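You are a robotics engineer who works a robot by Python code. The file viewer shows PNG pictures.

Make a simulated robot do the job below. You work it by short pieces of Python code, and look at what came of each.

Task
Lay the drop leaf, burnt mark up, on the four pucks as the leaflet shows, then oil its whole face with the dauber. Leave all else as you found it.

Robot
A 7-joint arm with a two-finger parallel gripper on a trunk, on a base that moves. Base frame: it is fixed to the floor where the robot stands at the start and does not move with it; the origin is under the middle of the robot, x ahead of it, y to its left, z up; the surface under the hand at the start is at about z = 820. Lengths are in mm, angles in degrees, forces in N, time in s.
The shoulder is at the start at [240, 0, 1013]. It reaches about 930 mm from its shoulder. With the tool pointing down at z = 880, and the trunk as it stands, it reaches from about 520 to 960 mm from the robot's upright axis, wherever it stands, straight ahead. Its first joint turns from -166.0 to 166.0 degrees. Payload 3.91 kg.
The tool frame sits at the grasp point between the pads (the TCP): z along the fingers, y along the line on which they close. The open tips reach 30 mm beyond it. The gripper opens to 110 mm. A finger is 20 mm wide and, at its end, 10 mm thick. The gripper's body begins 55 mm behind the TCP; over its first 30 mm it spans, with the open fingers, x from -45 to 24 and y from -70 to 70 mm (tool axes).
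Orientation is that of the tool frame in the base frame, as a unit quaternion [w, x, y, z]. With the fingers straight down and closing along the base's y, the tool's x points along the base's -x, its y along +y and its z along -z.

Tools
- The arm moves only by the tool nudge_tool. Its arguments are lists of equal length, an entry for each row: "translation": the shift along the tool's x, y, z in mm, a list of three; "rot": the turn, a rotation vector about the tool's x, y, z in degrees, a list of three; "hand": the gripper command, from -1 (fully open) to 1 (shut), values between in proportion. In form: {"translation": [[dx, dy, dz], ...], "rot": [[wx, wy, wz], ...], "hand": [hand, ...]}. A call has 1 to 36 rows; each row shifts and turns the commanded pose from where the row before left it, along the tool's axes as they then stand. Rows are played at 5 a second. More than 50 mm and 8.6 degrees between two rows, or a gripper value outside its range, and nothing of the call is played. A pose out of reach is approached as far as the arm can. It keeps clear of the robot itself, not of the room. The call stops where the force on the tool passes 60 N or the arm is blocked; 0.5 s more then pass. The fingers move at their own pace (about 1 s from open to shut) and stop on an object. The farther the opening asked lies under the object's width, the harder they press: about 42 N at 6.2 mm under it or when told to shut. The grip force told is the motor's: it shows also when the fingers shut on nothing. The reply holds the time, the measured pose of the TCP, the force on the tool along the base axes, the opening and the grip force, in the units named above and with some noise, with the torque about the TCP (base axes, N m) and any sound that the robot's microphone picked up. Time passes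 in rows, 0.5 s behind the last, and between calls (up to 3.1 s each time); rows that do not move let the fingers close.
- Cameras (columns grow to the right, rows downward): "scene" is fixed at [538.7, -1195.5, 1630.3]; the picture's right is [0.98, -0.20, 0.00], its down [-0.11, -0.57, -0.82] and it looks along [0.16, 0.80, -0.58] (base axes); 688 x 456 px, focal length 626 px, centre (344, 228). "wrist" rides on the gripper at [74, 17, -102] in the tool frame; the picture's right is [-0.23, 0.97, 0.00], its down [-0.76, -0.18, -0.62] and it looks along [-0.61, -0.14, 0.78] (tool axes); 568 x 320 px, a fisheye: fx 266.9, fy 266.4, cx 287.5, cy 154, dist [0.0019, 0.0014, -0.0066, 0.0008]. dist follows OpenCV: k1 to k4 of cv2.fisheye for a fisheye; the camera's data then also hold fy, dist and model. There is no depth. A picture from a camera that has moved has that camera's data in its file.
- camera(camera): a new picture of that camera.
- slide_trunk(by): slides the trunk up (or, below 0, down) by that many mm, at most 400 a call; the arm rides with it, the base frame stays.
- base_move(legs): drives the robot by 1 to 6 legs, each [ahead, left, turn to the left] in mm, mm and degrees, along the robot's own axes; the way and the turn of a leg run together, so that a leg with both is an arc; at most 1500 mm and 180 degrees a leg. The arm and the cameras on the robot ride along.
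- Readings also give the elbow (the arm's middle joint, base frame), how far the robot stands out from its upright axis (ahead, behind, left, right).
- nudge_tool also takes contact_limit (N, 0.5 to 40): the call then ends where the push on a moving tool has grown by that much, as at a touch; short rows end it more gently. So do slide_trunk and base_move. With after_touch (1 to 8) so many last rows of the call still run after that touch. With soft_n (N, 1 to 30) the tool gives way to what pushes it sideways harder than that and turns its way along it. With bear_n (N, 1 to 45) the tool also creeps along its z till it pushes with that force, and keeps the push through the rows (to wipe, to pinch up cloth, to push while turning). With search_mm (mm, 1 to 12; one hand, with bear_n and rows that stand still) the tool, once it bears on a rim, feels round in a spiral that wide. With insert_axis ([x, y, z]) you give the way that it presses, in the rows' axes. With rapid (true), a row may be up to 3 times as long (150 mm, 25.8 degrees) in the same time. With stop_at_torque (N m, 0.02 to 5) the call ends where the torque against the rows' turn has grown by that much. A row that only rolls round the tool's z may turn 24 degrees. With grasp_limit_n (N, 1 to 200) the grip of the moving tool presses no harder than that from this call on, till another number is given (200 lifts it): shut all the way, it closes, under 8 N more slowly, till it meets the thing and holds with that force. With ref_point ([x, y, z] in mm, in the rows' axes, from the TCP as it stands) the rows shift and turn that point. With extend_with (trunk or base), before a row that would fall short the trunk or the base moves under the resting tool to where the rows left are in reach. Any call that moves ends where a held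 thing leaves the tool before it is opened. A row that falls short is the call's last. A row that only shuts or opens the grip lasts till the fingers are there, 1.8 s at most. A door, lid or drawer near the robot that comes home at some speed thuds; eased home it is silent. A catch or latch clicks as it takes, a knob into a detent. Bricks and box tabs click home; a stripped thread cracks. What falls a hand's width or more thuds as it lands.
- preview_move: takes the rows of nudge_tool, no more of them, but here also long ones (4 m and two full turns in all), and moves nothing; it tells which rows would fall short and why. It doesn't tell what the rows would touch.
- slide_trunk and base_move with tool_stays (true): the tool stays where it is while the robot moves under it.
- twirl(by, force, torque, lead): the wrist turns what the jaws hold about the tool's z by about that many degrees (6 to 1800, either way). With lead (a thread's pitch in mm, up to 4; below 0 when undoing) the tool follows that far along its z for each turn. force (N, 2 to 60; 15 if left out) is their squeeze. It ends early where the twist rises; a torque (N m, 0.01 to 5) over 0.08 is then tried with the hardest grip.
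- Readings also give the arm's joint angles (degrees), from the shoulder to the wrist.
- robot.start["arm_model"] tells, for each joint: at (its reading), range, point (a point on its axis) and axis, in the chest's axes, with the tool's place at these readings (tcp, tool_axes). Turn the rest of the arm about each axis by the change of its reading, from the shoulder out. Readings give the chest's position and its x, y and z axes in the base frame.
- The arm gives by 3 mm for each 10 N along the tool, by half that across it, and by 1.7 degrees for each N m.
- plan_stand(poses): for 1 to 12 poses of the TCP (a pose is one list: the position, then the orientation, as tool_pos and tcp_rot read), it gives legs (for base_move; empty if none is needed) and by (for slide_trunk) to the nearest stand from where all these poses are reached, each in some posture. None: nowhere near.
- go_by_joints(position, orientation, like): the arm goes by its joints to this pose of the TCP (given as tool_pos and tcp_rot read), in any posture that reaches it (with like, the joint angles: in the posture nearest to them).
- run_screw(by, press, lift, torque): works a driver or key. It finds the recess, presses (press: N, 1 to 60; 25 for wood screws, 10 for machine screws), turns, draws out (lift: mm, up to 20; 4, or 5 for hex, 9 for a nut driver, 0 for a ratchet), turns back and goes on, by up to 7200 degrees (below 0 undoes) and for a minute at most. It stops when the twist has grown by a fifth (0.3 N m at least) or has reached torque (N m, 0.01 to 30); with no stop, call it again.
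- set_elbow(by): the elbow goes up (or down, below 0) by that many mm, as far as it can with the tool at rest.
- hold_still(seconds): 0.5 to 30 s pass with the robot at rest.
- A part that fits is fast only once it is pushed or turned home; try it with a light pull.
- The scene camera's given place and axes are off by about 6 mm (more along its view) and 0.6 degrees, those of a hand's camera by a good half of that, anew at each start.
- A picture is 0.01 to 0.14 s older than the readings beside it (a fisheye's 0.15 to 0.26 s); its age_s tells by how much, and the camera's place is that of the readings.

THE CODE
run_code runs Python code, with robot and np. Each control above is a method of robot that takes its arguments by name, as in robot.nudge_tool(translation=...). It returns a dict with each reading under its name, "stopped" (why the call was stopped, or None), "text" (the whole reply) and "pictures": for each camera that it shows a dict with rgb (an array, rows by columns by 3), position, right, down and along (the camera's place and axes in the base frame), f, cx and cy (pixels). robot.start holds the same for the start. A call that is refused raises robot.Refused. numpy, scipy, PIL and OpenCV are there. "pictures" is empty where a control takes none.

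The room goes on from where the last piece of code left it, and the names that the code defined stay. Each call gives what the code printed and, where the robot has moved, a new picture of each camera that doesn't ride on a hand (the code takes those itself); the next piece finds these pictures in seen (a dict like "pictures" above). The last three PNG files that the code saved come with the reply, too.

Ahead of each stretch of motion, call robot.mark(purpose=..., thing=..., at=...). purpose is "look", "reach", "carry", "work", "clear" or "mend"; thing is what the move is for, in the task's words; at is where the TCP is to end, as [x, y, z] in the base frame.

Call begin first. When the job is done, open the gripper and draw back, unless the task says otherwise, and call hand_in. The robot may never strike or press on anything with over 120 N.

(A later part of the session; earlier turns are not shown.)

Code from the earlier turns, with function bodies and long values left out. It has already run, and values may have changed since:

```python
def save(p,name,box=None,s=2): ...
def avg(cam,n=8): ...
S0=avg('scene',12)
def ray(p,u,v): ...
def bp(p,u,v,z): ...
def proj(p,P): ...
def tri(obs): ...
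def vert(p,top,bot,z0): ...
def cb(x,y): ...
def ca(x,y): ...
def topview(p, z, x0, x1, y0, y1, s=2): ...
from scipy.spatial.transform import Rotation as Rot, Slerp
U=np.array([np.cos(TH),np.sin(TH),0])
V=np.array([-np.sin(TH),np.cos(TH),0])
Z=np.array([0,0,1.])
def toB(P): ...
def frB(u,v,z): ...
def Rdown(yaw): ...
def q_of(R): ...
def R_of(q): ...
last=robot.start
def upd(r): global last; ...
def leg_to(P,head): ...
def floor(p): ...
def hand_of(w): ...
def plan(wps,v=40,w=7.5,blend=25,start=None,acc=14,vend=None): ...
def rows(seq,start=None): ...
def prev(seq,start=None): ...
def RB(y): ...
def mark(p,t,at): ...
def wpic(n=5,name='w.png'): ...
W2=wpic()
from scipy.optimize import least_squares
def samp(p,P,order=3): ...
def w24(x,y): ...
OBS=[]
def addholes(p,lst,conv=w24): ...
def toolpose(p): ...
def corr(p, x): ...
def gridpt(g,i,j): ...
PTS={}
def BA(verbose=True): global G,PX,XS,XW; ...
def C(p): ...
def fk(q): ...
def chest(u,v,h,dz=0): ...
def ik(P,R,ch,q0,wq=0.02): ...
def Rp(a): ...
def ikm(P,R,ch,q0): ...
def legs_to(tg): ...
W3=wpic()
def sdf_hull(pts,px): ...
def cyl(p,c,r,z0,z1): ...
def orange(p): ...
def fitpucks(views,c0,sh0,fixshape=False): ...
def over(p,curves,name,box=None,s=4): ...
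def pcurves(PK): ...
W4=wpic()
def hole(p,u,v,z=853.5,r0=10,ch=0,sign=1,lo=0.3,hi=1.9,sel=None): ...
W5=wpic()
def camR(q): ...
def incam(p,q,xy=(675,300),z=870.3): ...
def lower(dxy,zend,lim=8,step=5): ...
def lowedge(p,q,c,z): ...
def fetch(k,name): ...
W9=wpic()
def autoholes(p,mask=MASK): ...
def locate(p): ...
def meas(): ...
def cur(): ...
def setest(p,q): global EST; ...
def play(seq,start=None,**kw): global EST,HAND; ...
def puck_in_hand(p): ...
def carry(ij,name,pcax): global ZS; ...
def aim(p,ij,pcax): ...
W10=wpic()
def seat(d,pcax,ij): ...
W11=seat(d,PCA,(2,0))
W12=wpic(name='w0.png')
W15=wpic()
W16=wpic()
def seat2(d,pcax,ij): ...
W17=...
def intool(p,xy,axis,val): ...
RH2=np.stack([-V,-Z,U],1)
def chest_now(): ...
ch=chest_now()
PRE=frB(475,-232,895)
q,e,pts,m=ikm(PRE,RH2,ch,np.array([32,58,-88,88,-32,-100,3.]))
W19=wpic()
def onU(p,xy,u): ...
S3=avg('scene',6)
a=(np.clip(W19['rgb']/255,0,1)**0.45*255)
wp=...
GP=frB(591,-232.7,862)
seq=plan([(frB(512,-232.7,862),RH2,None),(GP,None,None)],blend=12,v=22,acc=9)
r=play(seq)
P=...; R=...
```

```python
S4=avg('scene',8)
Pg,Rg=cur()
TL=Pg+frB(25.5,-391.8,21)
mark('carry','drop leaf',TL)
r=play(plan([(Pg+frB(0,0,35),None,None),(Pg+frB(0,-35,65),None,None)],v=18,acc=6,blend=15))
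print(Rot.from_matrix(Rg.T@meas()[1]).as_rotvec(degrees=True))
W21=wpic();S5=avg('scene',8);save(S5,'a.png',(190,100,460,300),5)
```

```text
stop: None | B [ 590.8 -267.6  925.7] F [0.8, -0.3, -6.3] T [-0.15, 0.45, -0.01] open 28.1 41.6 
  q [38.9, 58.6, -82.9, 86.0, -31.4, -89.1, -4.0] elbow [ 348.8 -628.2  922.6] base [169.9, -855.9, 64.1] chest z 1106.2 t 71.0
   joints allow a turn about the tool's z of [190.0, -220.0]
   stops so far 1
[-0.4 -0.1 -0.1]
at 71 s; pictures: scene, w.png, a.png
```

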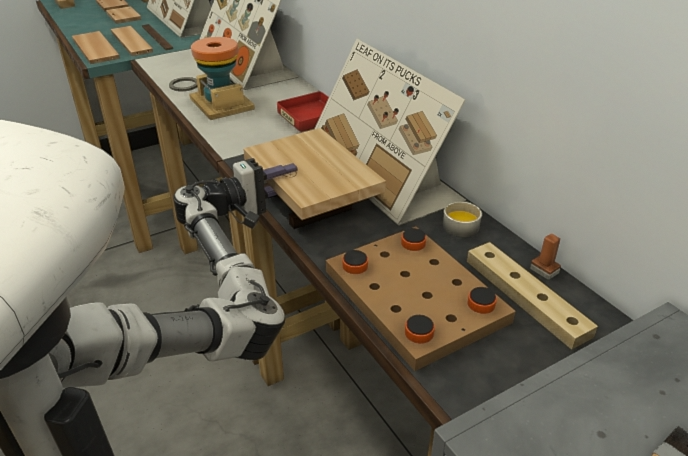

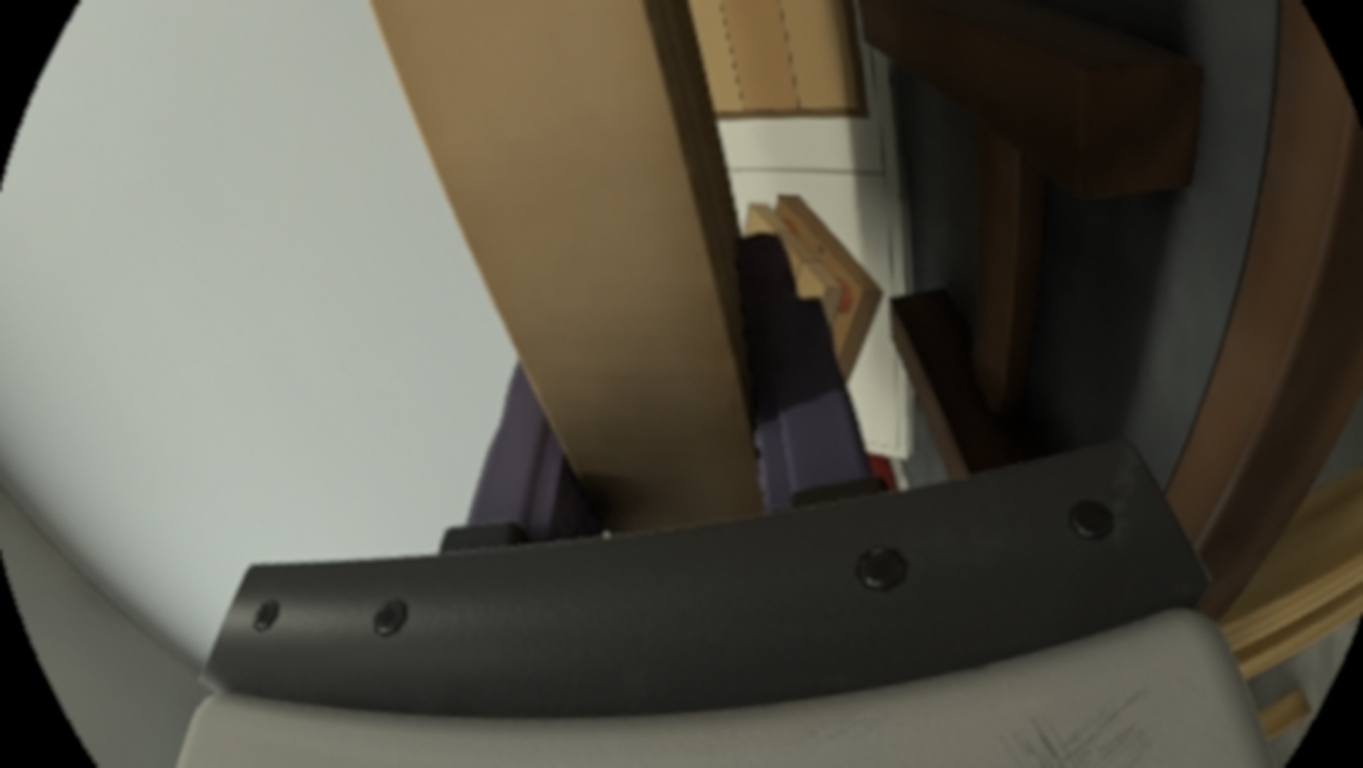

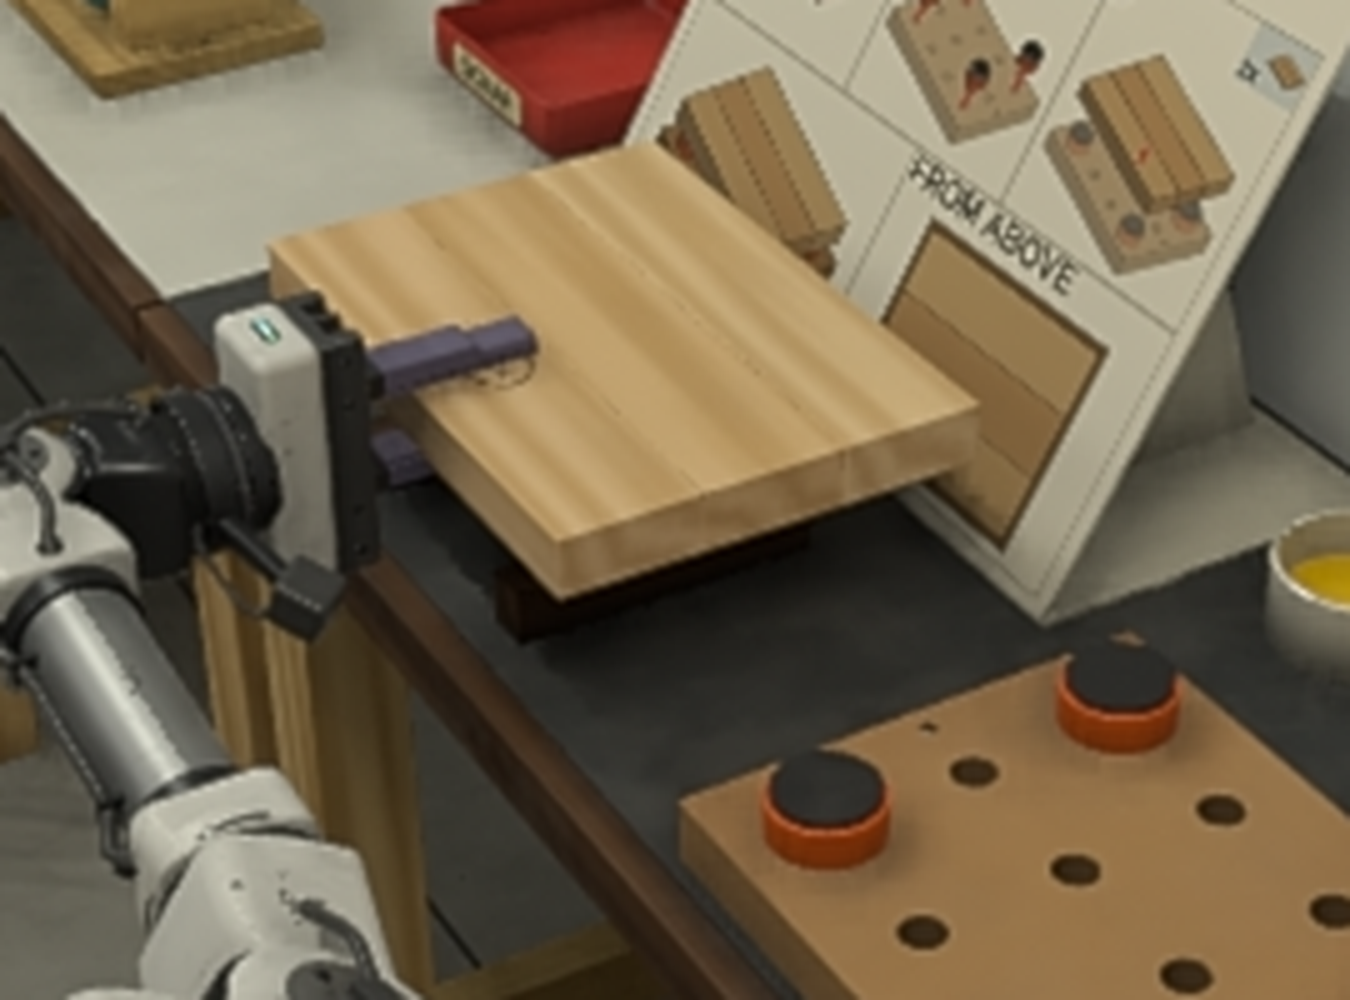

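```python
P,R=cur()
RL=Rot.from_rotvec(Z*np.radians(-0.1)).as_matrix()@R@Rot.from_rotvec([0.5,0,0],degrees=True).as_matrix()
seq=plan([(TL+frB(-6,25,44),RL,None),(TL+[0,0,12],None,None)],v=36,acc=8,blend=30);prev(seq)
play(seq)
print(Rot.from_matrix(RH2.T@meas()[1]).as_rotvec(degrees=True))
W22=wpic();S6=avg('scene',8)
def rect(u,v,a,b,z): return np.array([frB(u+i*a,v+j*b,z) for i,j in [(1,1),(1,-1),(-1,-1),(-1,1)]])
zt=879.6+cur()[0][2]-Pg[2]
over(S6,[rect(G[0],G[1],99,140.4,zt),rect(G[0],G[1],110,150,852.5)],'a.png',(300,180,540,380),5)
```

```text
14 every row is in reach
stop: None | B [ 616.4 -624.9  895.5] F [-0.9, -0.6, -7.0] T [-0.19, 0.48, 0.0] open 28.1 42.2 
  q [103.6, 59.5, -108.3, 118.4, -35.5, -65.1, 0.1] elbow [ 235.1 -937.3  912.3] base [169.9, -855.9, 64.1] chest z 1106.5 t 74.9
   joints allow a turn about the tool's z of [240.0, -230.0]
   stops so far 1
[0.5 0.3 0.1]
at 75 s; pictures: scene, w.png, a.png
```

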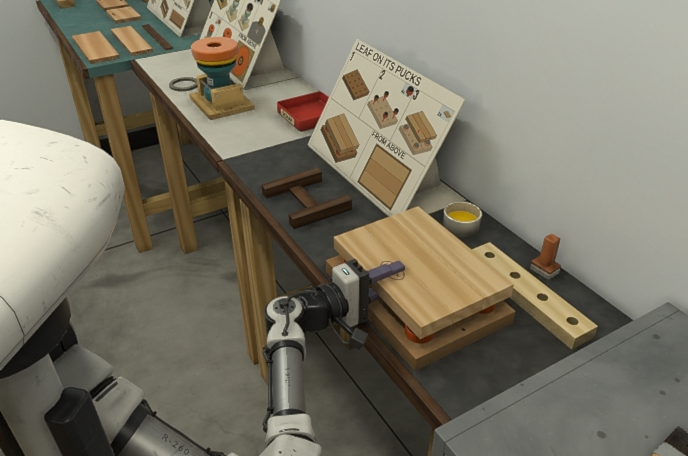

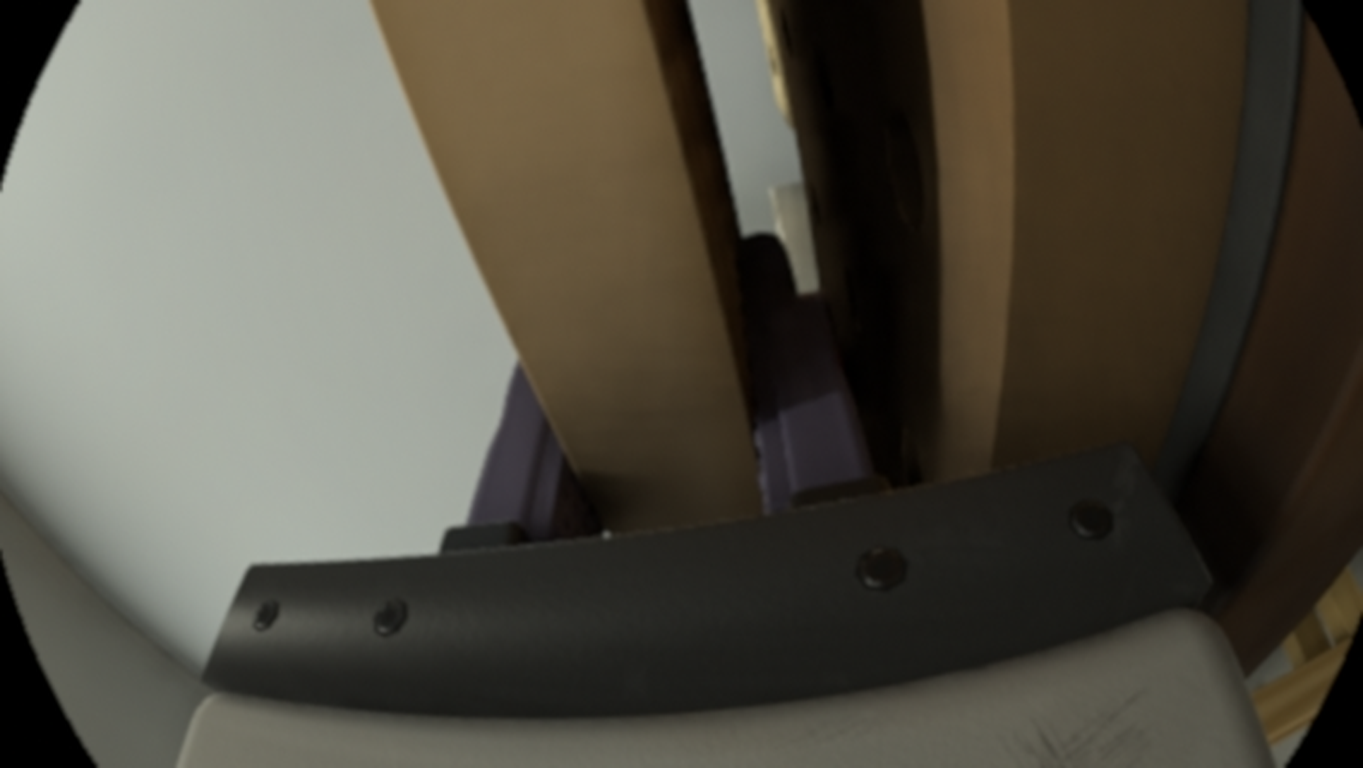

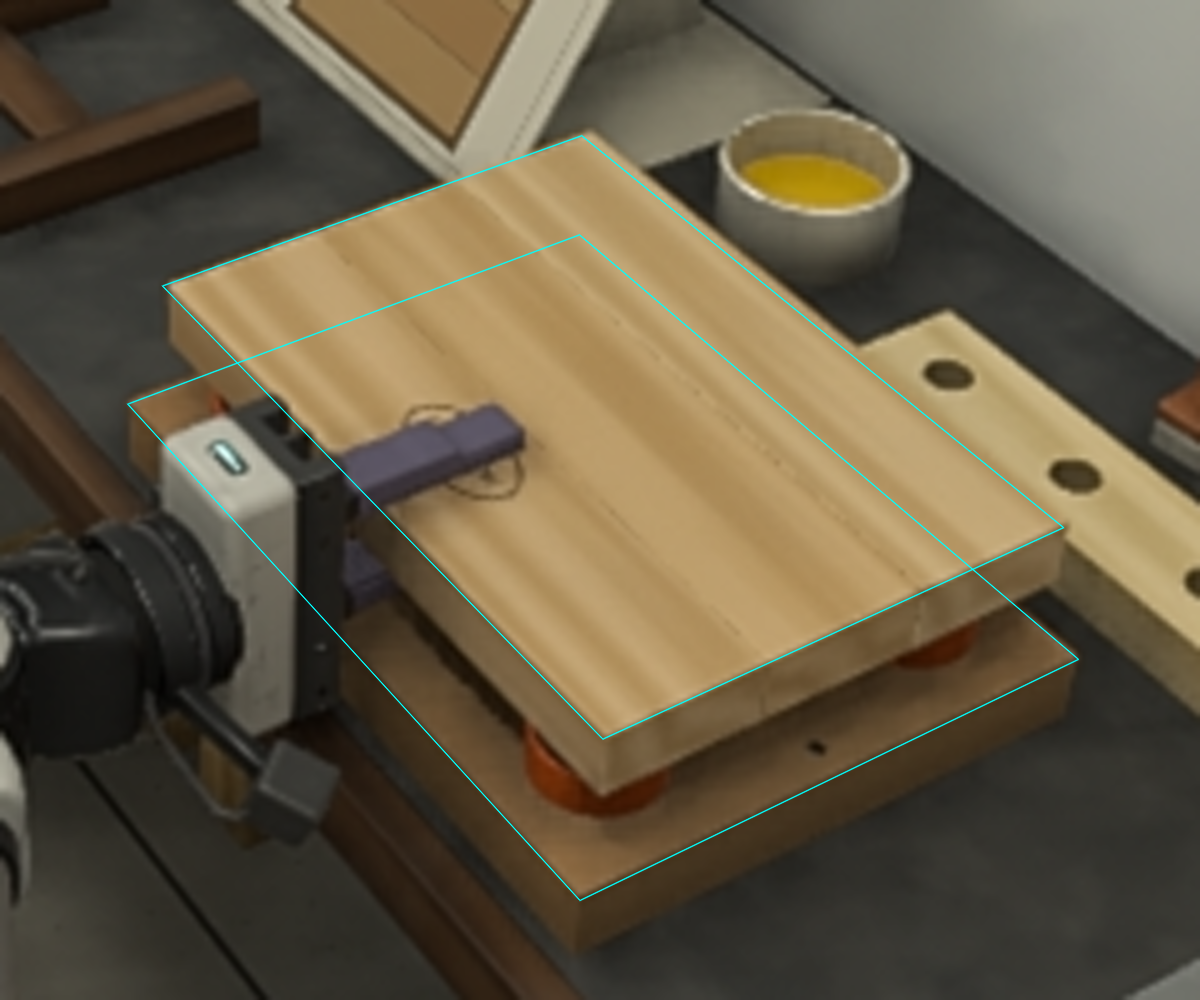

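```python
P,R=cur();T=P+frB(-1,-1,0);R2=R@Rot.from_rotvec([-0.5,0,0],degrees=True).as_matrix()
seq=[(np.r_[T[:2],z],R2,1.0) for z in (891,887,884.5,882.5,881,879.5)]
play(seq,contact_limit=7)
print(Rot.from_matrix(RH2.T@meas()[1]).as_rotvec(degrees=True))
W23=wpic();a=(np.clip(W23['rgb']/255,0,1)**0.5*255);save(a,'w.png',s=2.4)
S7=avg('scene',6);save(S7,'a.png',(300,180,540,380),5)
```

```text
stop: stopped in row 6: the force on the tool changed by as much as was asked; the commanded pose now lies on the row's line, as far along as the tool got | B [ 614.8 -626.6  884. ] F [-0.1, -0.7, -1.9] T [-0.22, 0.44, -0.03] open 28.1 41.5 
  q [104.2, 59.0, -109.4, 117.9, -36.3, -64.6, 0.6] elbow [ 229.8 -938.5  911.4] base [169.9, -855.9, 64.1] chest z 1106.5 t 76.6
   joints allow a turn about the tool's z of [240.0, -230.0]
   stops so far 1
   stopped in row 6 the force on the tool changed by as much as was asked; the commanded pose now lies on the row's line, as far along as the tool got
[0.  0.1 0.1]
at 77 s; pictures: scene, w.png, a.png
```

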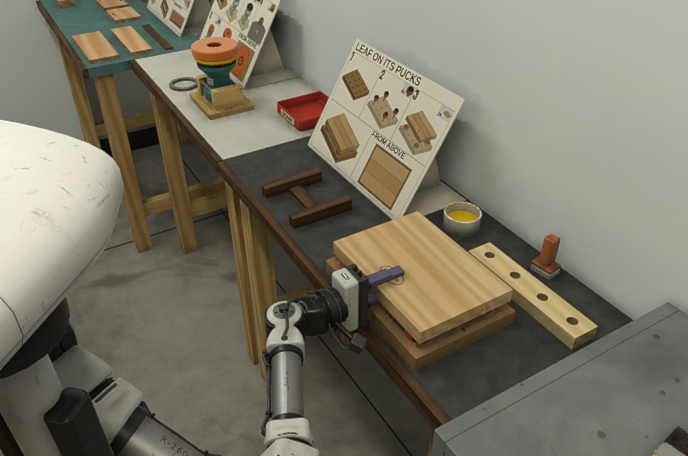

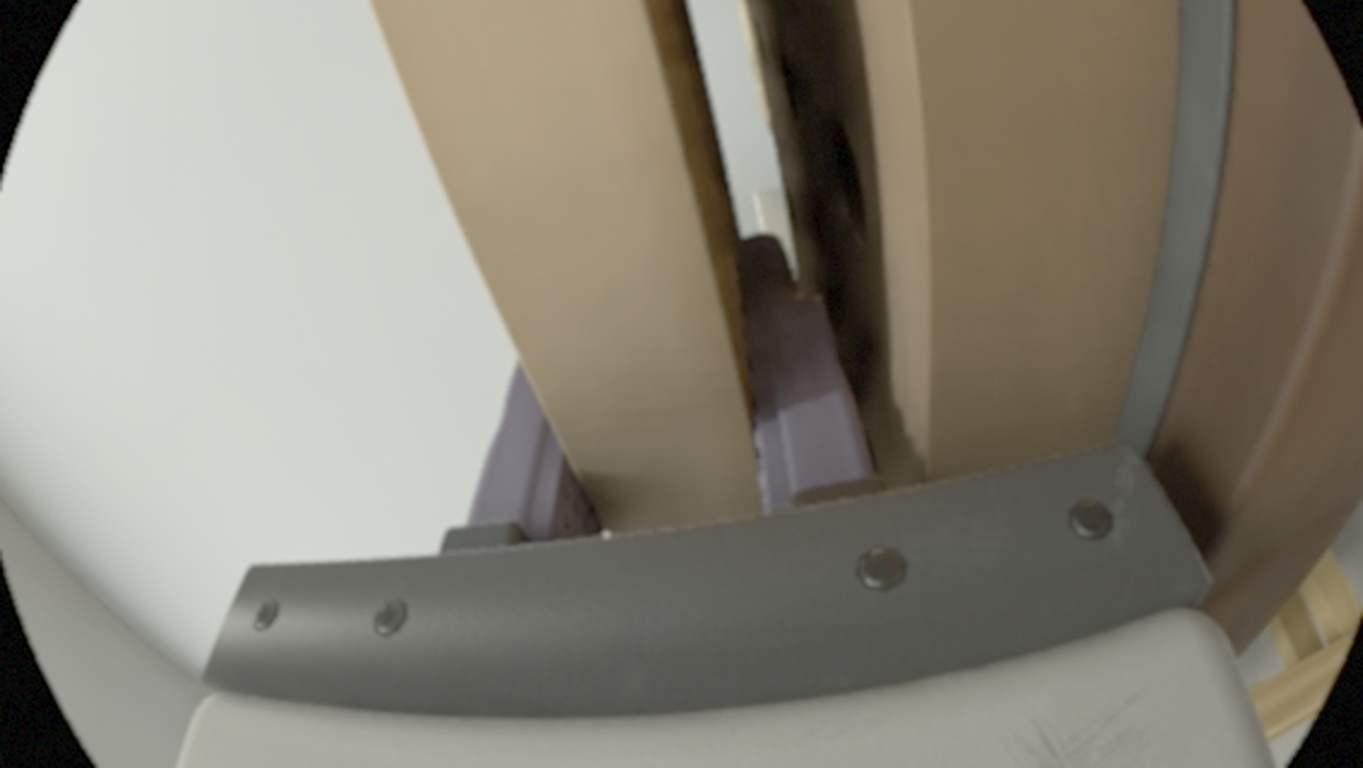

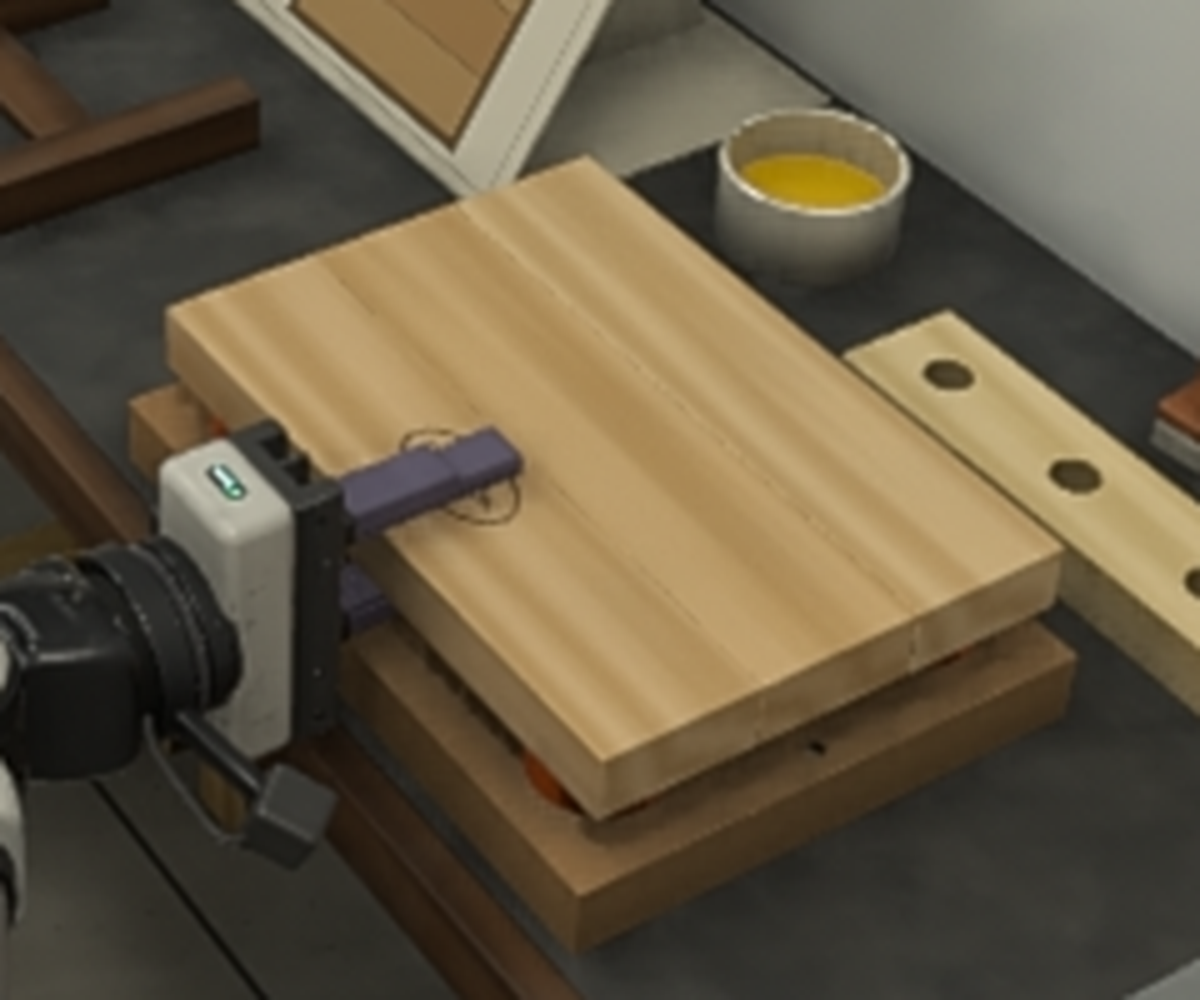

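```python
P,R=cur();mark('clear','drop leaf',P-U*90)
r=play([(P,R,hand_of(35))])
if np.linalg.norm(r['force'])<3:
    P,R=cur();seq=plan([(P-U*90,None,None)],v=24,acc=8);prev(seq);play(seq)
W24=wpic()
S8=avg('scene',12)
over(S8,[rect(G[0],G[1],99,140.4,901.5),rect(G[0],G[1],110,150,852.5)],'a.png',(300,180,540,380),5)
```

```text
stop: None | B [ 615.1 -626.   885.1] F [0.3, 1.1, -0.5] T [-0.01, 0.01, -0.02] open 34.9 0.1 
  q [104.2, 58.9, -109.4, 117.8, -36.5, -64.5, 0.7] elbow [ 227.5 -938.6  908.9] base [169.9, -855.9, 64.1] chest z 1106.6 t 78.3
   mean force [-0.21, 0.08, -0.31]
   joints allow a turn about the tool's z of [360.0, -230.0]
   stops so far 1
6 every row is in reach
stop: None | B [ 525.9 -626.3  883.7] F [-0.1, 0.0, -0.7] T [-0.01, 0.02, 0.03] open 34.9 0.1 
  q [113.4, 58.0, -121.1, 131.5, -43.0, -71.8, -1.4] elbow [ 185.  -958.1  901.5] base [169.9, -855.9, 64.1] chest z 1106.6 t 79.9
   joints allow a turn about the tool's z of [10.0, -220.0]
   stops so far 1
at 80 s; pictures: scene, w.png, a.png
```

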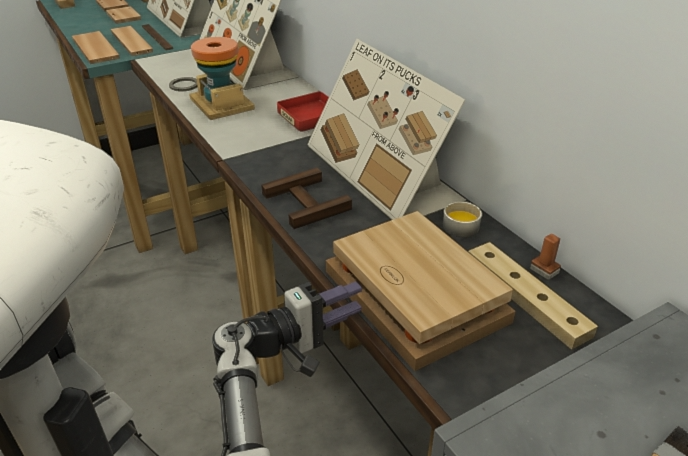

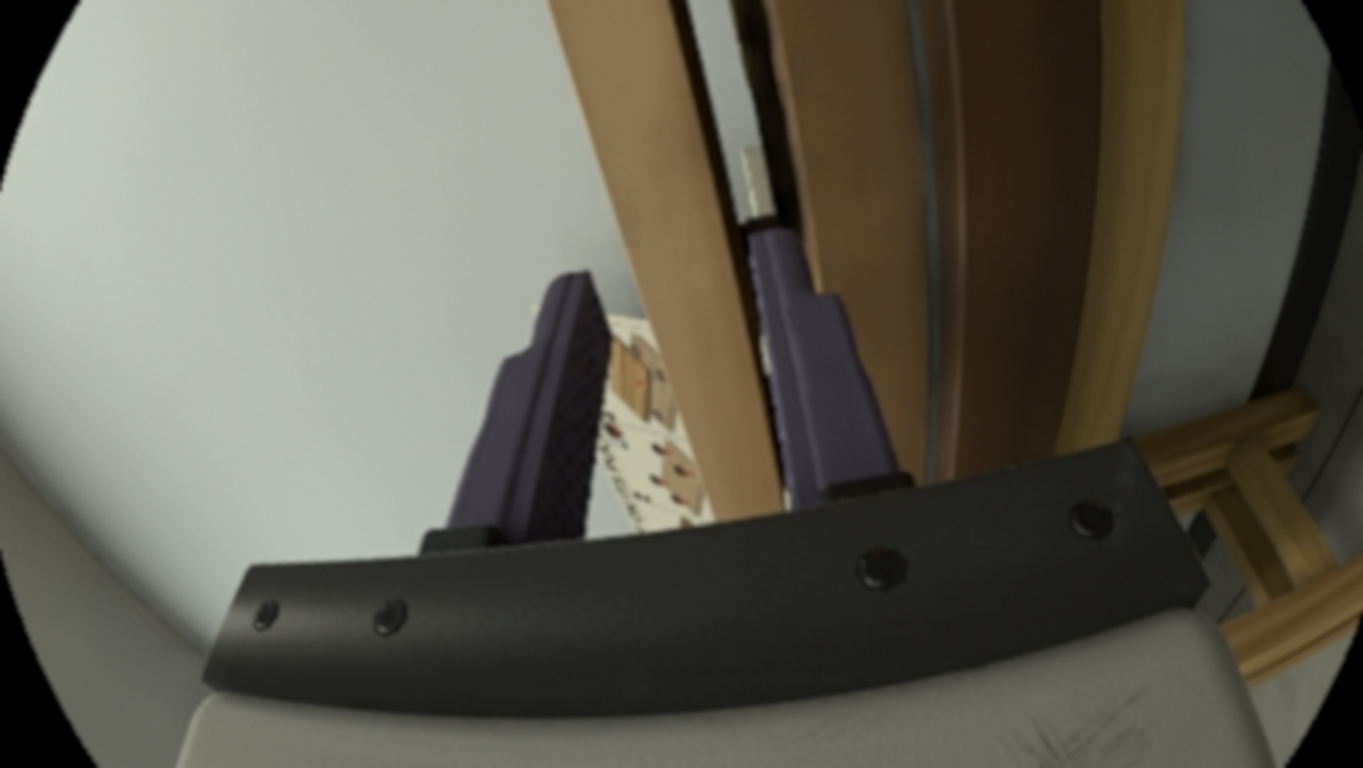

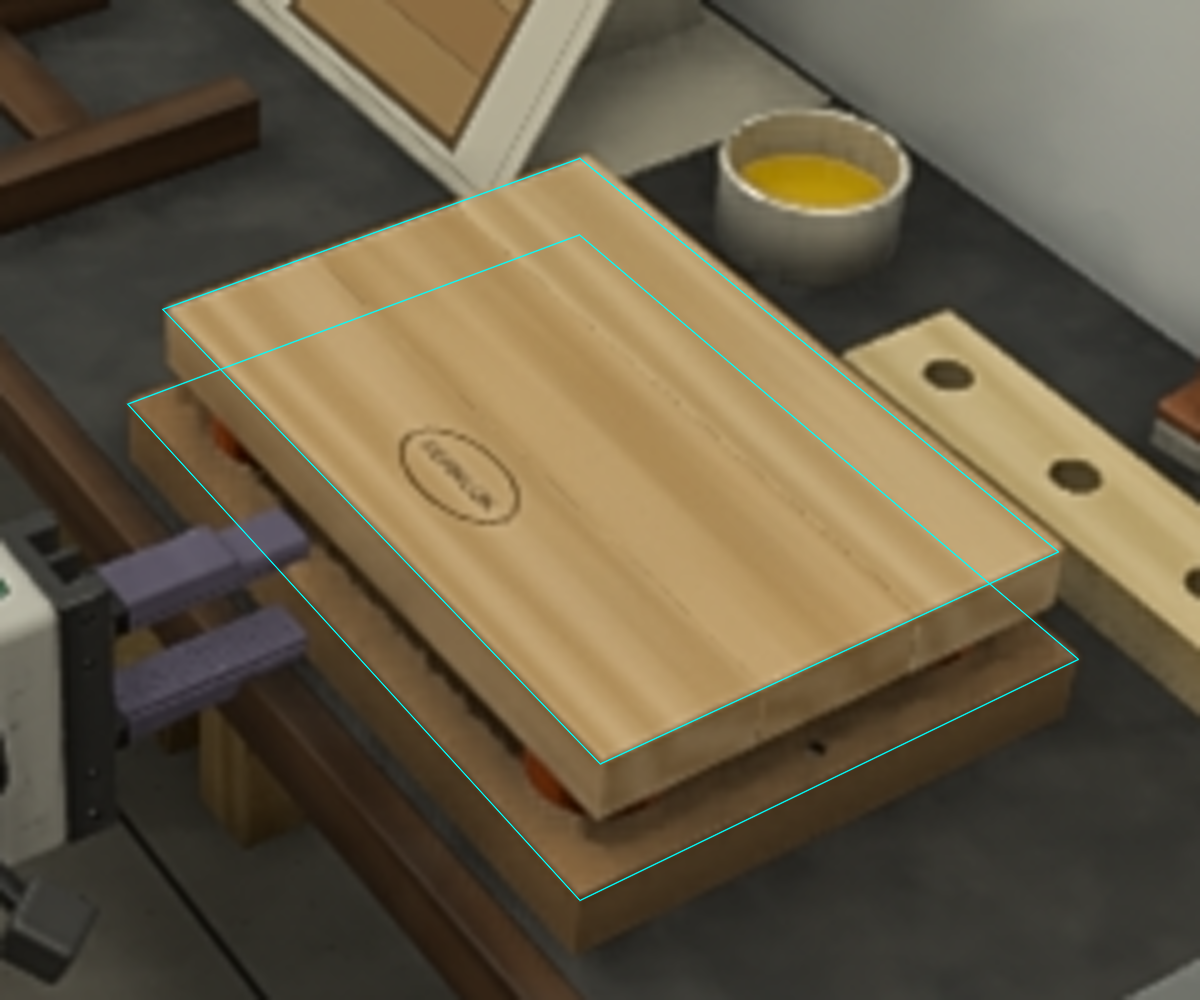

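```python
def BA2():
    global G,XS,XW,PX,CP
    names=list(PTS); pics=[]
    for p in [o[0] for o in OBS]+[o[0] for n in names for o in PTS[n]]:
        if p.get('model')=='fisheye' and not any(p is q for q in pics): pics.append(p)
    n0=17+3*len(names)
    def cams(x):
        d={id(p):corr(corr(p,x[11:17]),x[n0+6*k:n0+6*k+6]) for k,p in enumerate(pics)};d[id(S0)]=corr(S0,x[5:11]);return d
    def res(x):
        c=cams(x)
        r=[(proj(c[id(p)],gridpt(x[:5],i,j))-uv)/0.2 for p,i,j,uv in OBS]
        for k,n in enumerate(names): r+=[(proj(c[id(p)],x[17+3*k:20+3*k])-uv)/(1.0 if n[0]=='d' else 0.5) for p,uv in PTS[n]]
        r+=[x[5:8]/[5,5,10],x[8:11]/0.5,x[11:14]/[2.5,2.5,4],x[14:17]/0.3,[(x[2]-848.5)/.7]]
        r+=[x[n0:]/np.tile([.8,.8,.8,.1,.1,.1],len(pics))]
        return np.concatenate(r)
    x0=np.r_[G,XS,XW]
    for n in names: x0=np.r_[x0,tri([(C(p),*uv) for p,uv in PTS[n]])[0]]
    x0=np.r_[x0,np.zeros(6*len(pics))]
    s=least_squares(res,x0,loss='soft_l1',f_scale=2,max_nfev=25)
    G,XS,XW=s.x[:5],s.x[5:11],s.x[11:17]; PX={n:s.x[17+3*k:20+3*k] for k,n in enumerate(names)};CP=cams(s.x)
    with np.printoptions(precision=2): print('grid',G,'\nscene',XS,'\nwrist',XW,'rms',np.sqrt(np.mean(s.fun**2)))
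    for n in names: print(n,toB(PX[n]))
PTS['dfNL']=[(W9,w24(926,187)),(W16,w24(1181,141)),(W17,w24(1227,172)),(S0,cb(603,497)),(W4,w24(838,310))]
PTS['dfFL']=[(W9,w24(900,335)),(W12,w24(978,100)),(W16,w24(1152,245)),(W17,w24(1190,283)),(S0,cb(712,568))]
PTS['dfNR']=[(W9,w24(1035,197)),(W16,w24(1247,153)),(W5,w24(957,385))]
PTS['dwNL']=[(W9,w24(942,210)),(W16,w24(1207,156)),(W17,w24(1257,192)),(S0,cb(611,455))]
PTS['dwFL']=[(W9,w24(915,360)),(W12,w24(1003,120)),(W16,w24(1176,271)),(W17,w24(1219,314)),(S0,cb(720,524))]
PTS['dwNR']=[(W9,w24(1061,222)),(W16,w24(1267,170)),(W17,w24(1315,206))]
PTS['dwFR']=[(W12,w24(1120,136)),(S0,cb(783,483))]
PTS['dtop']=[(W12,w24(1258,127)),(W16,w24(1333,314)),(S0,cb(732,318)),(W2,w24(1215,420))]
PTS['lfTop']=[(S0,(464.5,99.5)),(W3,w24(1336,441))]
BA2()
rim=[(W10,[(1058,270),(1075,200),(1120,145),(1175,125),(1222,155),(1237,215),(1215,280),(1165,325),(1115,335),(1075,312)]),(W11,[(1105,340),(1120,270),(1170,197),(1240,165),(1285,200),(1293,255),(1260,330),(1200,382),(1150,392)]),(W2,[(1158,190),(1170,142),(1205,114),(1236,150),(1222,205),(1187,224)])]
rim=[(CP[id(p)],[w24(*a) for a in l]) for p,l in rim]+[(CP[id(S0)],[cb(*a) for a in [(87,160),(130,110),(190,103),(270,125),(310,175),(270,215),(205,225),(120,203)]])]
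s=least_squares(lambda x:[np.hypot(*(toB(bp(q,*uv,x[2]))[:2]-x[:2]))-x[3] for q,l in rim for uv in l],[900,-495,870,40]);print('cup rim',s.x,np.std(s.fun));CUP=s.x
for z in (835,840,845,850): print(z,[round(np.hypot(*(toB(bp(CP[id(p)],*uv,z))[:2]-CUP[:2])),1) for p,uv in [(W10,w24(1196,185)),(W10,w24(1165,255)),(W11,w24(1225,290)),(S0,cb(195,153))]])
save(W9,'a.png',(360,60,490,210),7)
```

```text
grid [ 684.5  -623.96  848.78   -0.18   69.89] 
scene [ 1.57  3.85 -6.14 -0.91  0.35  0.19] 
wrist [ 2.06 -2.64  6.49  0.14  0.18  0.06] rms 0.6054376297015222
leafFR [ 561.  -372.4  874.2]
leafBR [ 758.3 -373.8  874.3]
leafFL [560.1 -91.7 874.3]
leafBL [758.6 -92.8 874.5]
mark [ 601.6 -232.1  874.6]
plFL [ 575.7 -475.1  845.6]
plBL [ 795.  -474.8  847.8]
leaflet [ 789.5 -421.5  822.5]
plBR [ 794.8 -773.6  846.7]
plFR [ 574.9 -772.9  848. ]
plBRbot [ 794.1 -772.6  819.2]
plBLbot [ 794.7 -474.4  821.3]
dfNL [ 930.5 -678.4  820.7]
dfFL [ 936.3 -722.8  822.3]
dfNR [ 962.9 -671.7  825.1]
dwNL [ 929.4 -677.9  837.4]
dwFL [ 935.7 -722.7  840.3]
dwNR [ 965.5 -673.2  837.6]
dwFR [ 970.5 -717.8  840.6]
dtop [ 950.9 -698.1  901. ]
lfTop [ 938.3 -421.1 1084. ]
cup rim [ 904.4 -494.8  858.5   38.8] 0.9077707795142659
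835 [np.float64(36.9), np.float64(35.1), np.float64(40.0), np.float64(40.9)]
840 [np.float64(32.8), np.float64(29.4), np.float64(33.1), np.float64(33.5)]
845 [np.float64(29.1), np.float64(23.8), np.float64(26.1), np.float64(26.1)]
850 [np.float64(26.1), np.float64(18.2), np.float64(19.2), np.float64(18.7)]
at 80 s; pictures: a.png
```

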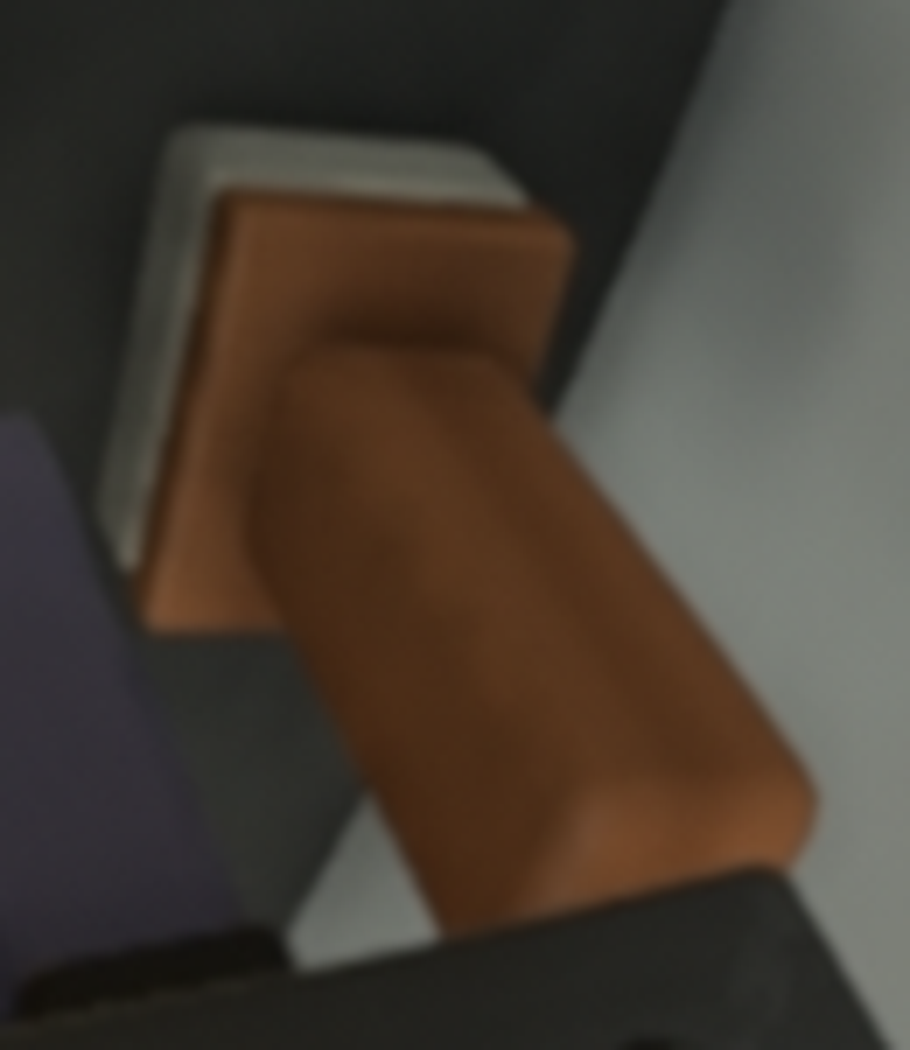

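```python
print('bench rear',[toB(bp(C(p),*w24(*xy),820))[:2] for p,xy in [(W9,(1158,5)),(W9,(1110,175)),(W15,(1160,5)),(W15,(1012,392)),(W4,(1078,5)),(W4,(985,290)),(W10,(1125,420))]])
for p,n in [(W19,'a.png'),(W24,'b.png')]:
    a=(np.clip(p['rgb']/255,0,1)**0.55*255);q=dict(p);q['rgb']=a
    over(q,[np.array([frB(u,v,0) for v in np.r_[np.linspace(-900,1200,40),np.linspace(1200,-900,40)]]) for u in (950,1050)],n,(448,0,568,280),4)
save(S0,'c.png',(400,140,688,360),4.5)
```

```text
bench rear [array([ 985.7, -604.4]), array([ 989. , -659.4]), array([ 987.5, -752.9]), array([ 988.9, -892.1]), array([ 986.8, -543.9]), array([ 988.2, -660.4]), array([ 986.5, -600.8])]
at 80 s; pictures: a.png, b.png, c.png
```

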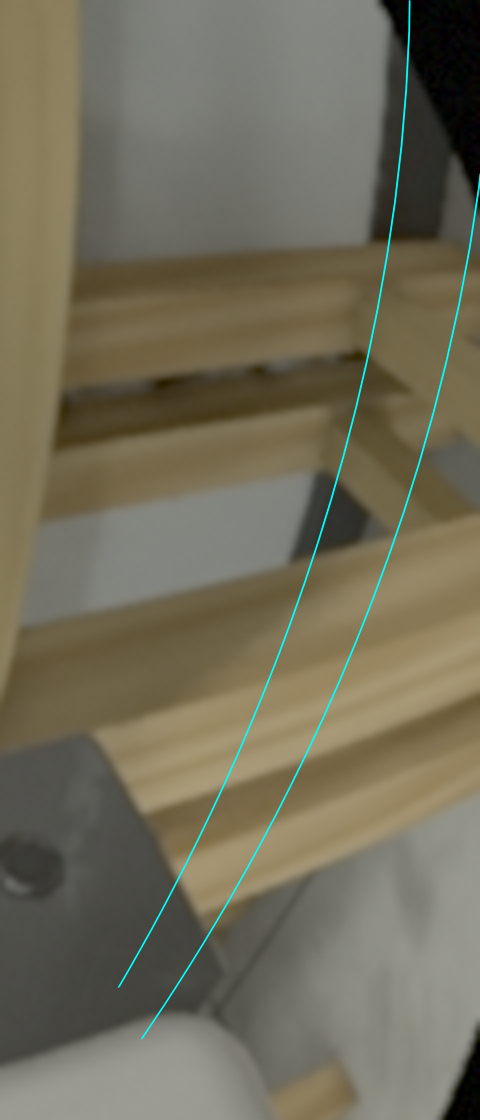

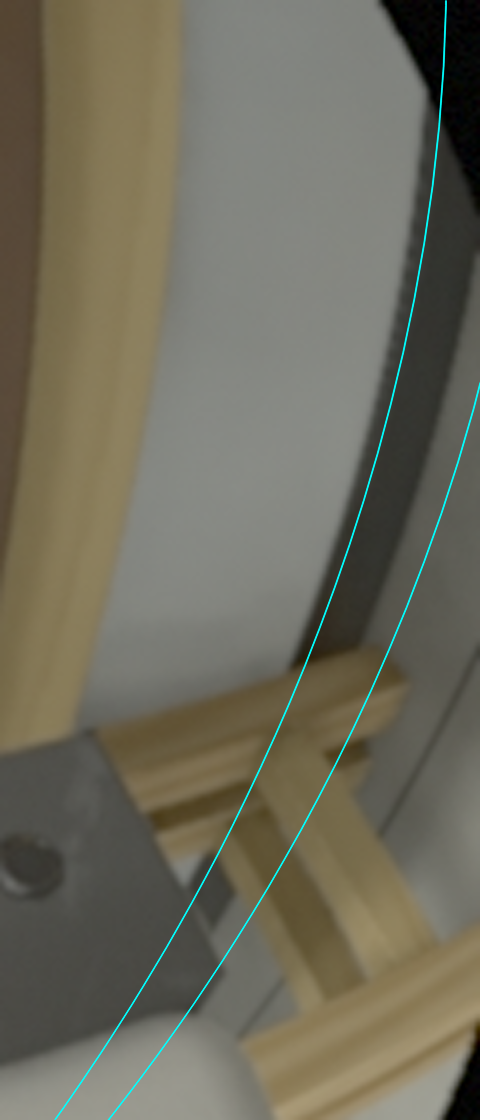

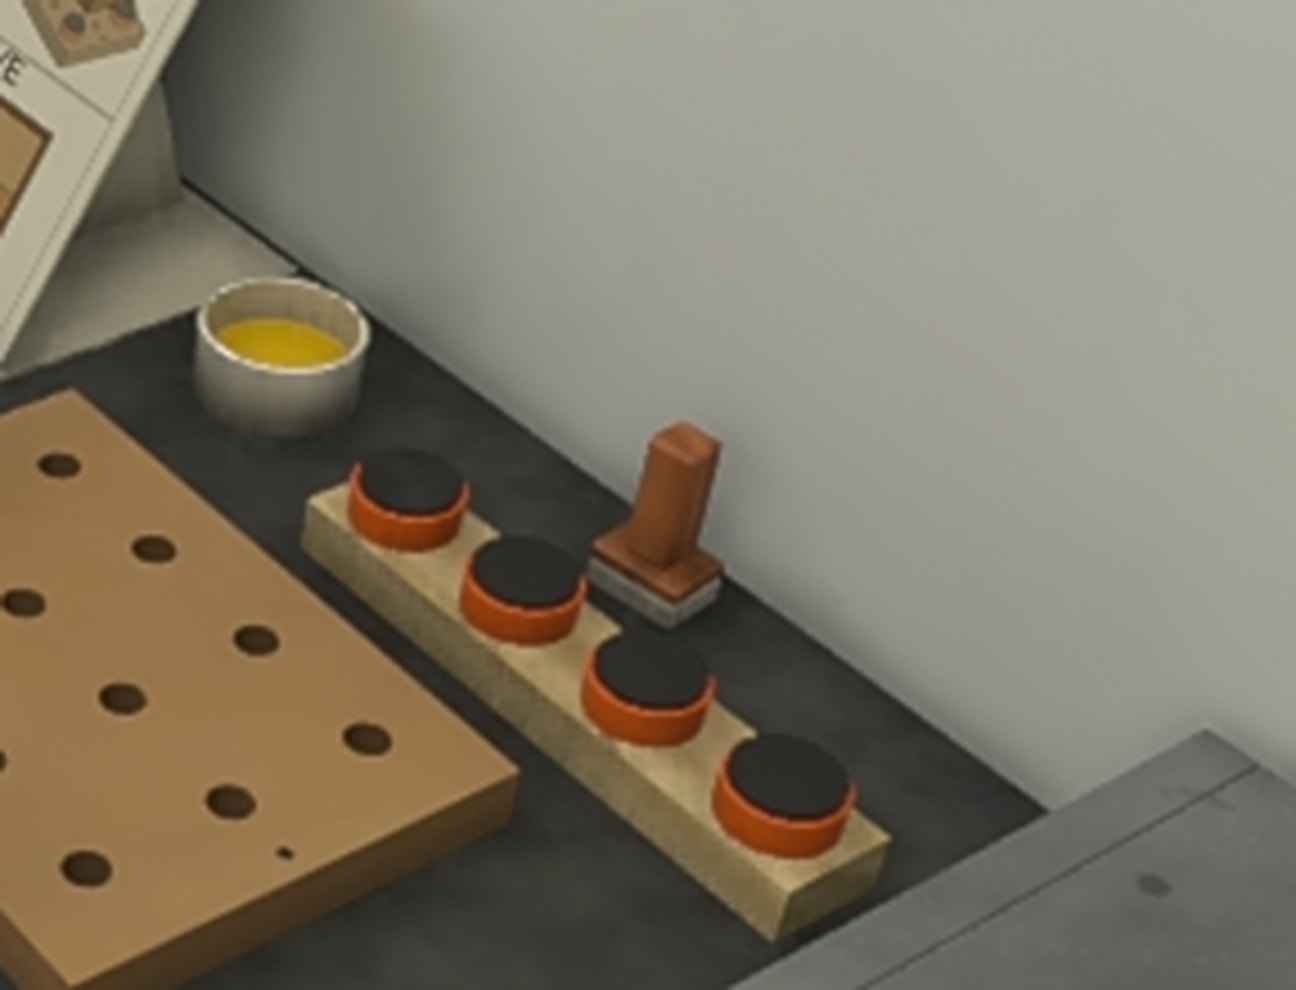

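```python
def RT(yaw,tilt=20): return Rot.from_rotvec(Z*np.radians(yaw)).as_matrix()@Rot.from_rotvec(-V*np.radians(tilt)).as_matrix()@RB(0)
print(toB(RT(0).T)*10)
ch=chest_now();qa=np.array(last['joint angles'])
MID=frB(600,-560,1030)
for q0_ in ([80,95,-85,110,-100,85,-100],[80,95,-85,110,80,-85,80]):
    q,e,pts,m=ikm(MID,RT(22.7),ch,np.array(q0_,float));print(q,e,pts[3],m)
    for t in np.linspace(0,1,11):
        p,r,pts=fk(qa+(q-qa)*t);W=lambda x:toB(ch[0]+ch[1]@x).round()
        print('  ',W(p),W(p+r@[0,30,30]),W(p+r@[0,-30,30]),'cam',W(p+r@[90,17,-102]),'el',W(pts[3]))
    c2=chest(5,-830,30,93)
    for n,p,y in [('daub',(950,-698,885),7.7),('daubup',(930,-698,980),7.7),('cup',(904,-495,890),10),('cupup',(904,-495,985),10),('RL',(770,-490,960),0),('RR',(770,-760,960),0),('FR',(600,-760,960),0),('FL',(600,-490,960),0)]:
        q,e,pts,m=ikm(frB(*p),RT(y),c2,q);print(n,q,round(e,1),pts[3],round(m))
```

```text
[[-9.4 -0.  -3.4]
 [-0.  10.   0. ]
 [ 3.4  0.  -9.4]]
[  83.3   96.9  -78.8  100.4  -94.1   84.5 -139.5] 0.0013671518328653412 [ 347.  -888.8 1156.6] 27.118482785845217
   [ 525. -625.  884.] [ 555. -625.  854.] [ 555. -625.  914.] cam [ 423. -715.  867.] el [ 183. -959.  900.]
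   [ 547. -583.  921.] [ 582. -586.  898.] [ 570. -566.  953.] cam [ 470. -697.  925.] el [ 204. -964.  923.]
   [ 556. -541.  949.] [ 595. -543.  935.] [ 566. -509.  975.] cam [ 498. -661.  982.] el [ 224. -966.  947.]
   [ 554. -503.  964.] [ 596. -500.  961.] [ 553. -462.  978.] cam [ 505. -613. 1028.] el [ 245. -965.  971.]
   [ 549. -474.  968.] [ 589. -464.  974.] [ 539. -433.  964.] cam [ 496. -566. 1055.] el [ 264. -962.  996.]
   [ 545. -459.  963.] [ 580. -438.  975.] [ 532. -424.  943.] cam [ 480. -528. 1062.] el [ 283. -955. 1022.]
   [ 547. -458.  957.] [ 574. -427.  969.] [ 536. -435.  923.] cam [ 465. -508. 1054.] el [ 300. -946. 1049.]
   [ 556. -471.  955.] [ 573. -432.  961.] [ 552. -462.  913.] cam [ 458. -509. 1043.] el [ 315. -935. 1076.]
   [ 571. -495.  964.] [ 579. -453.  960.] [ 576. -500.  922.] cam [ 462. -527. 1040.] el [ 328. -921. 1103.]
   [ 587. -526.  989.] [ 589. -487.  972.] [ 601. -542.  952.] cam [ 472. -557. 1056.] el [ 339. -906. 1130.]
   [ 600. -560. 1030.] [ 598. -528. 1002.] [ 621. -584. 1002.] cam [ 483. -590. 1095.] el [ 347. -889. 1157.]
daub [  58.3   89.6  -94.4   56.9  -95.6   67.5 -157.3] 0.0 [ 548.3 -848.5 1100.7] 15
daubup [  61.8   97.6  -91.1   63.5  -91.    74.2 -154.9] 0.0 [ 536.5 -867.  1153.1] 17
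cup [  42.9   91.6  -96.6   62.3  -98.8   69.6 -138. ] 0.0 [ 573.3 -755.2 1111.9] 32
cupup [  42.6   98.5  -92.1   60.9  -94.1   76.7 -140.4] 0.0 [ 569.9 -752.5 1158. ] 25
RL [  53.8  100.6  -92.8   95.9  -98.9   80.1 -106.2] 0.0 [ 552.7 -819.9 1170.6] 23
RR [  89.3   98.5  -89.6  105.9  -96.6   74.5 -131.2] 0.0 [ 426.7 -997.  1159.7] 25
FR [ 109.2   99.2  -84.6  138.2  -97.4   76.7 -118.3] 0.0 [  315.5 -1050.9  1167.2] 9
FL [ 59.3 102.8 -88.6 126.6 -98.7  86.2 -81.4] 0.0 [ 537.7 -850.  1186.8] 20
[ 83.2  96.9 -78.8 100.4  85.9 -84.5  40.5] 0.0013691959094039564 [ 347.1 -888.6 1156.6] 27.10918846307851
   [ 525. -625.  884.] [ 555. -625.  854.] [ 555. -625.  914.] cam [ 423. -715.  867.] el [ 183. -959.  900.]
   [ 553. -645.  865.] [ 579. -644.  832.] [ 587. -648.  891.] cam [ 445. -728.  857.] el [ 204. -964.  923.]
   [ 579. -663.  855.] [ 600. -661.  818.] [ 615. -671.  875.] cam [ 464. -738.  853.] el [ 224. -966.  947.]
   [ 600. -677.  852.] [ 617. -672.  813.] [ 637. -689.  867.] cam [ 480. -743.  857.] el [ 245. -965.  971.]
   [ 616. -685.  857.] [ 630. -678.  817.] [ 654. -702.  867.] cam [ 492. -741.  869.] el [ 264. -962.  996.]
   [ 629. -685.  869.] [ 639. -674.  830.] [ 665. -706.  873.] cam [ 501. -731.  889.] el [ 283. -955. 1022.]
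   [ 636. -676.  889.] [ 643. -662.  849.] [ 670. -701.  886.] cam [ 507. -714.  915.] el [ 300. -946. 1049.]
   [ 638. -659.  914.] [ 642. -640.  877.] [ 669. -685.  905.] cam [ 509. -690.  949.] el [ 315. -935. 1076.]
   [ 633. -633.  946.] [ 635. -609.  911.] [ 661. -660.  931.] cam [ 506. -660.  991.] el [ 328. -921. 1103.]
   [ 621. -599.  985.] [ 621. -571.  953.] [ 646. -625.  963.] cam [ 498. -626. 1039.] el [ 339. -906. 1130.]
   [ 600. -560. 1030.] [ 598. -528. 1002.] [ 621. -584. 1002.] cam [ 483. -590. 1095.] el [ 347. -889. 1157.]
daub [ 58.3  86.  -87.8  56.9  78.1 -71.1  22. ] 0.0 [ 547.6 -848.2 1082.4] 38
daubup [ 61.5  93.1 -83.9  63.4  81.8 -78.7  24.7] 0.0 [ 539.1 -867.1 1129.6] 31
cup [ 43.1  87.2 -89.3  62.2  74.2 -73.9  41. ] 0.0 [ 572.8 -756.  1088.8] 37
cupup [ 42.5  94.3 -84.9  60.9  78.8 -80.9  38.9] 0.0 [ 572.4 -752.2 1136.1] 30
RL [ 53.8  93.3 -86.3  95.9  74.7 -87.2  72.2] 0.0 [ 557.6 -821.5 1129.3] 28
RR [ 88.7  90.3 -83.4 105.8  77.5 -82.6  47.4] 0.0 [ 431.3 -998.5 1112.3] 32
FR [107.9  89.3 -80.8 138.2  79.  -86.7  60.1] 0.0 [  324.2 -1053.7  1107. ] 9
FL [ 58.7  93.9 -84.2 126.5  76.7 -95.   96.8] 0.0 [ 546.2 -850.7 1133.8] 20
at 80 s; pictures: none, as the robot has not moved
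```

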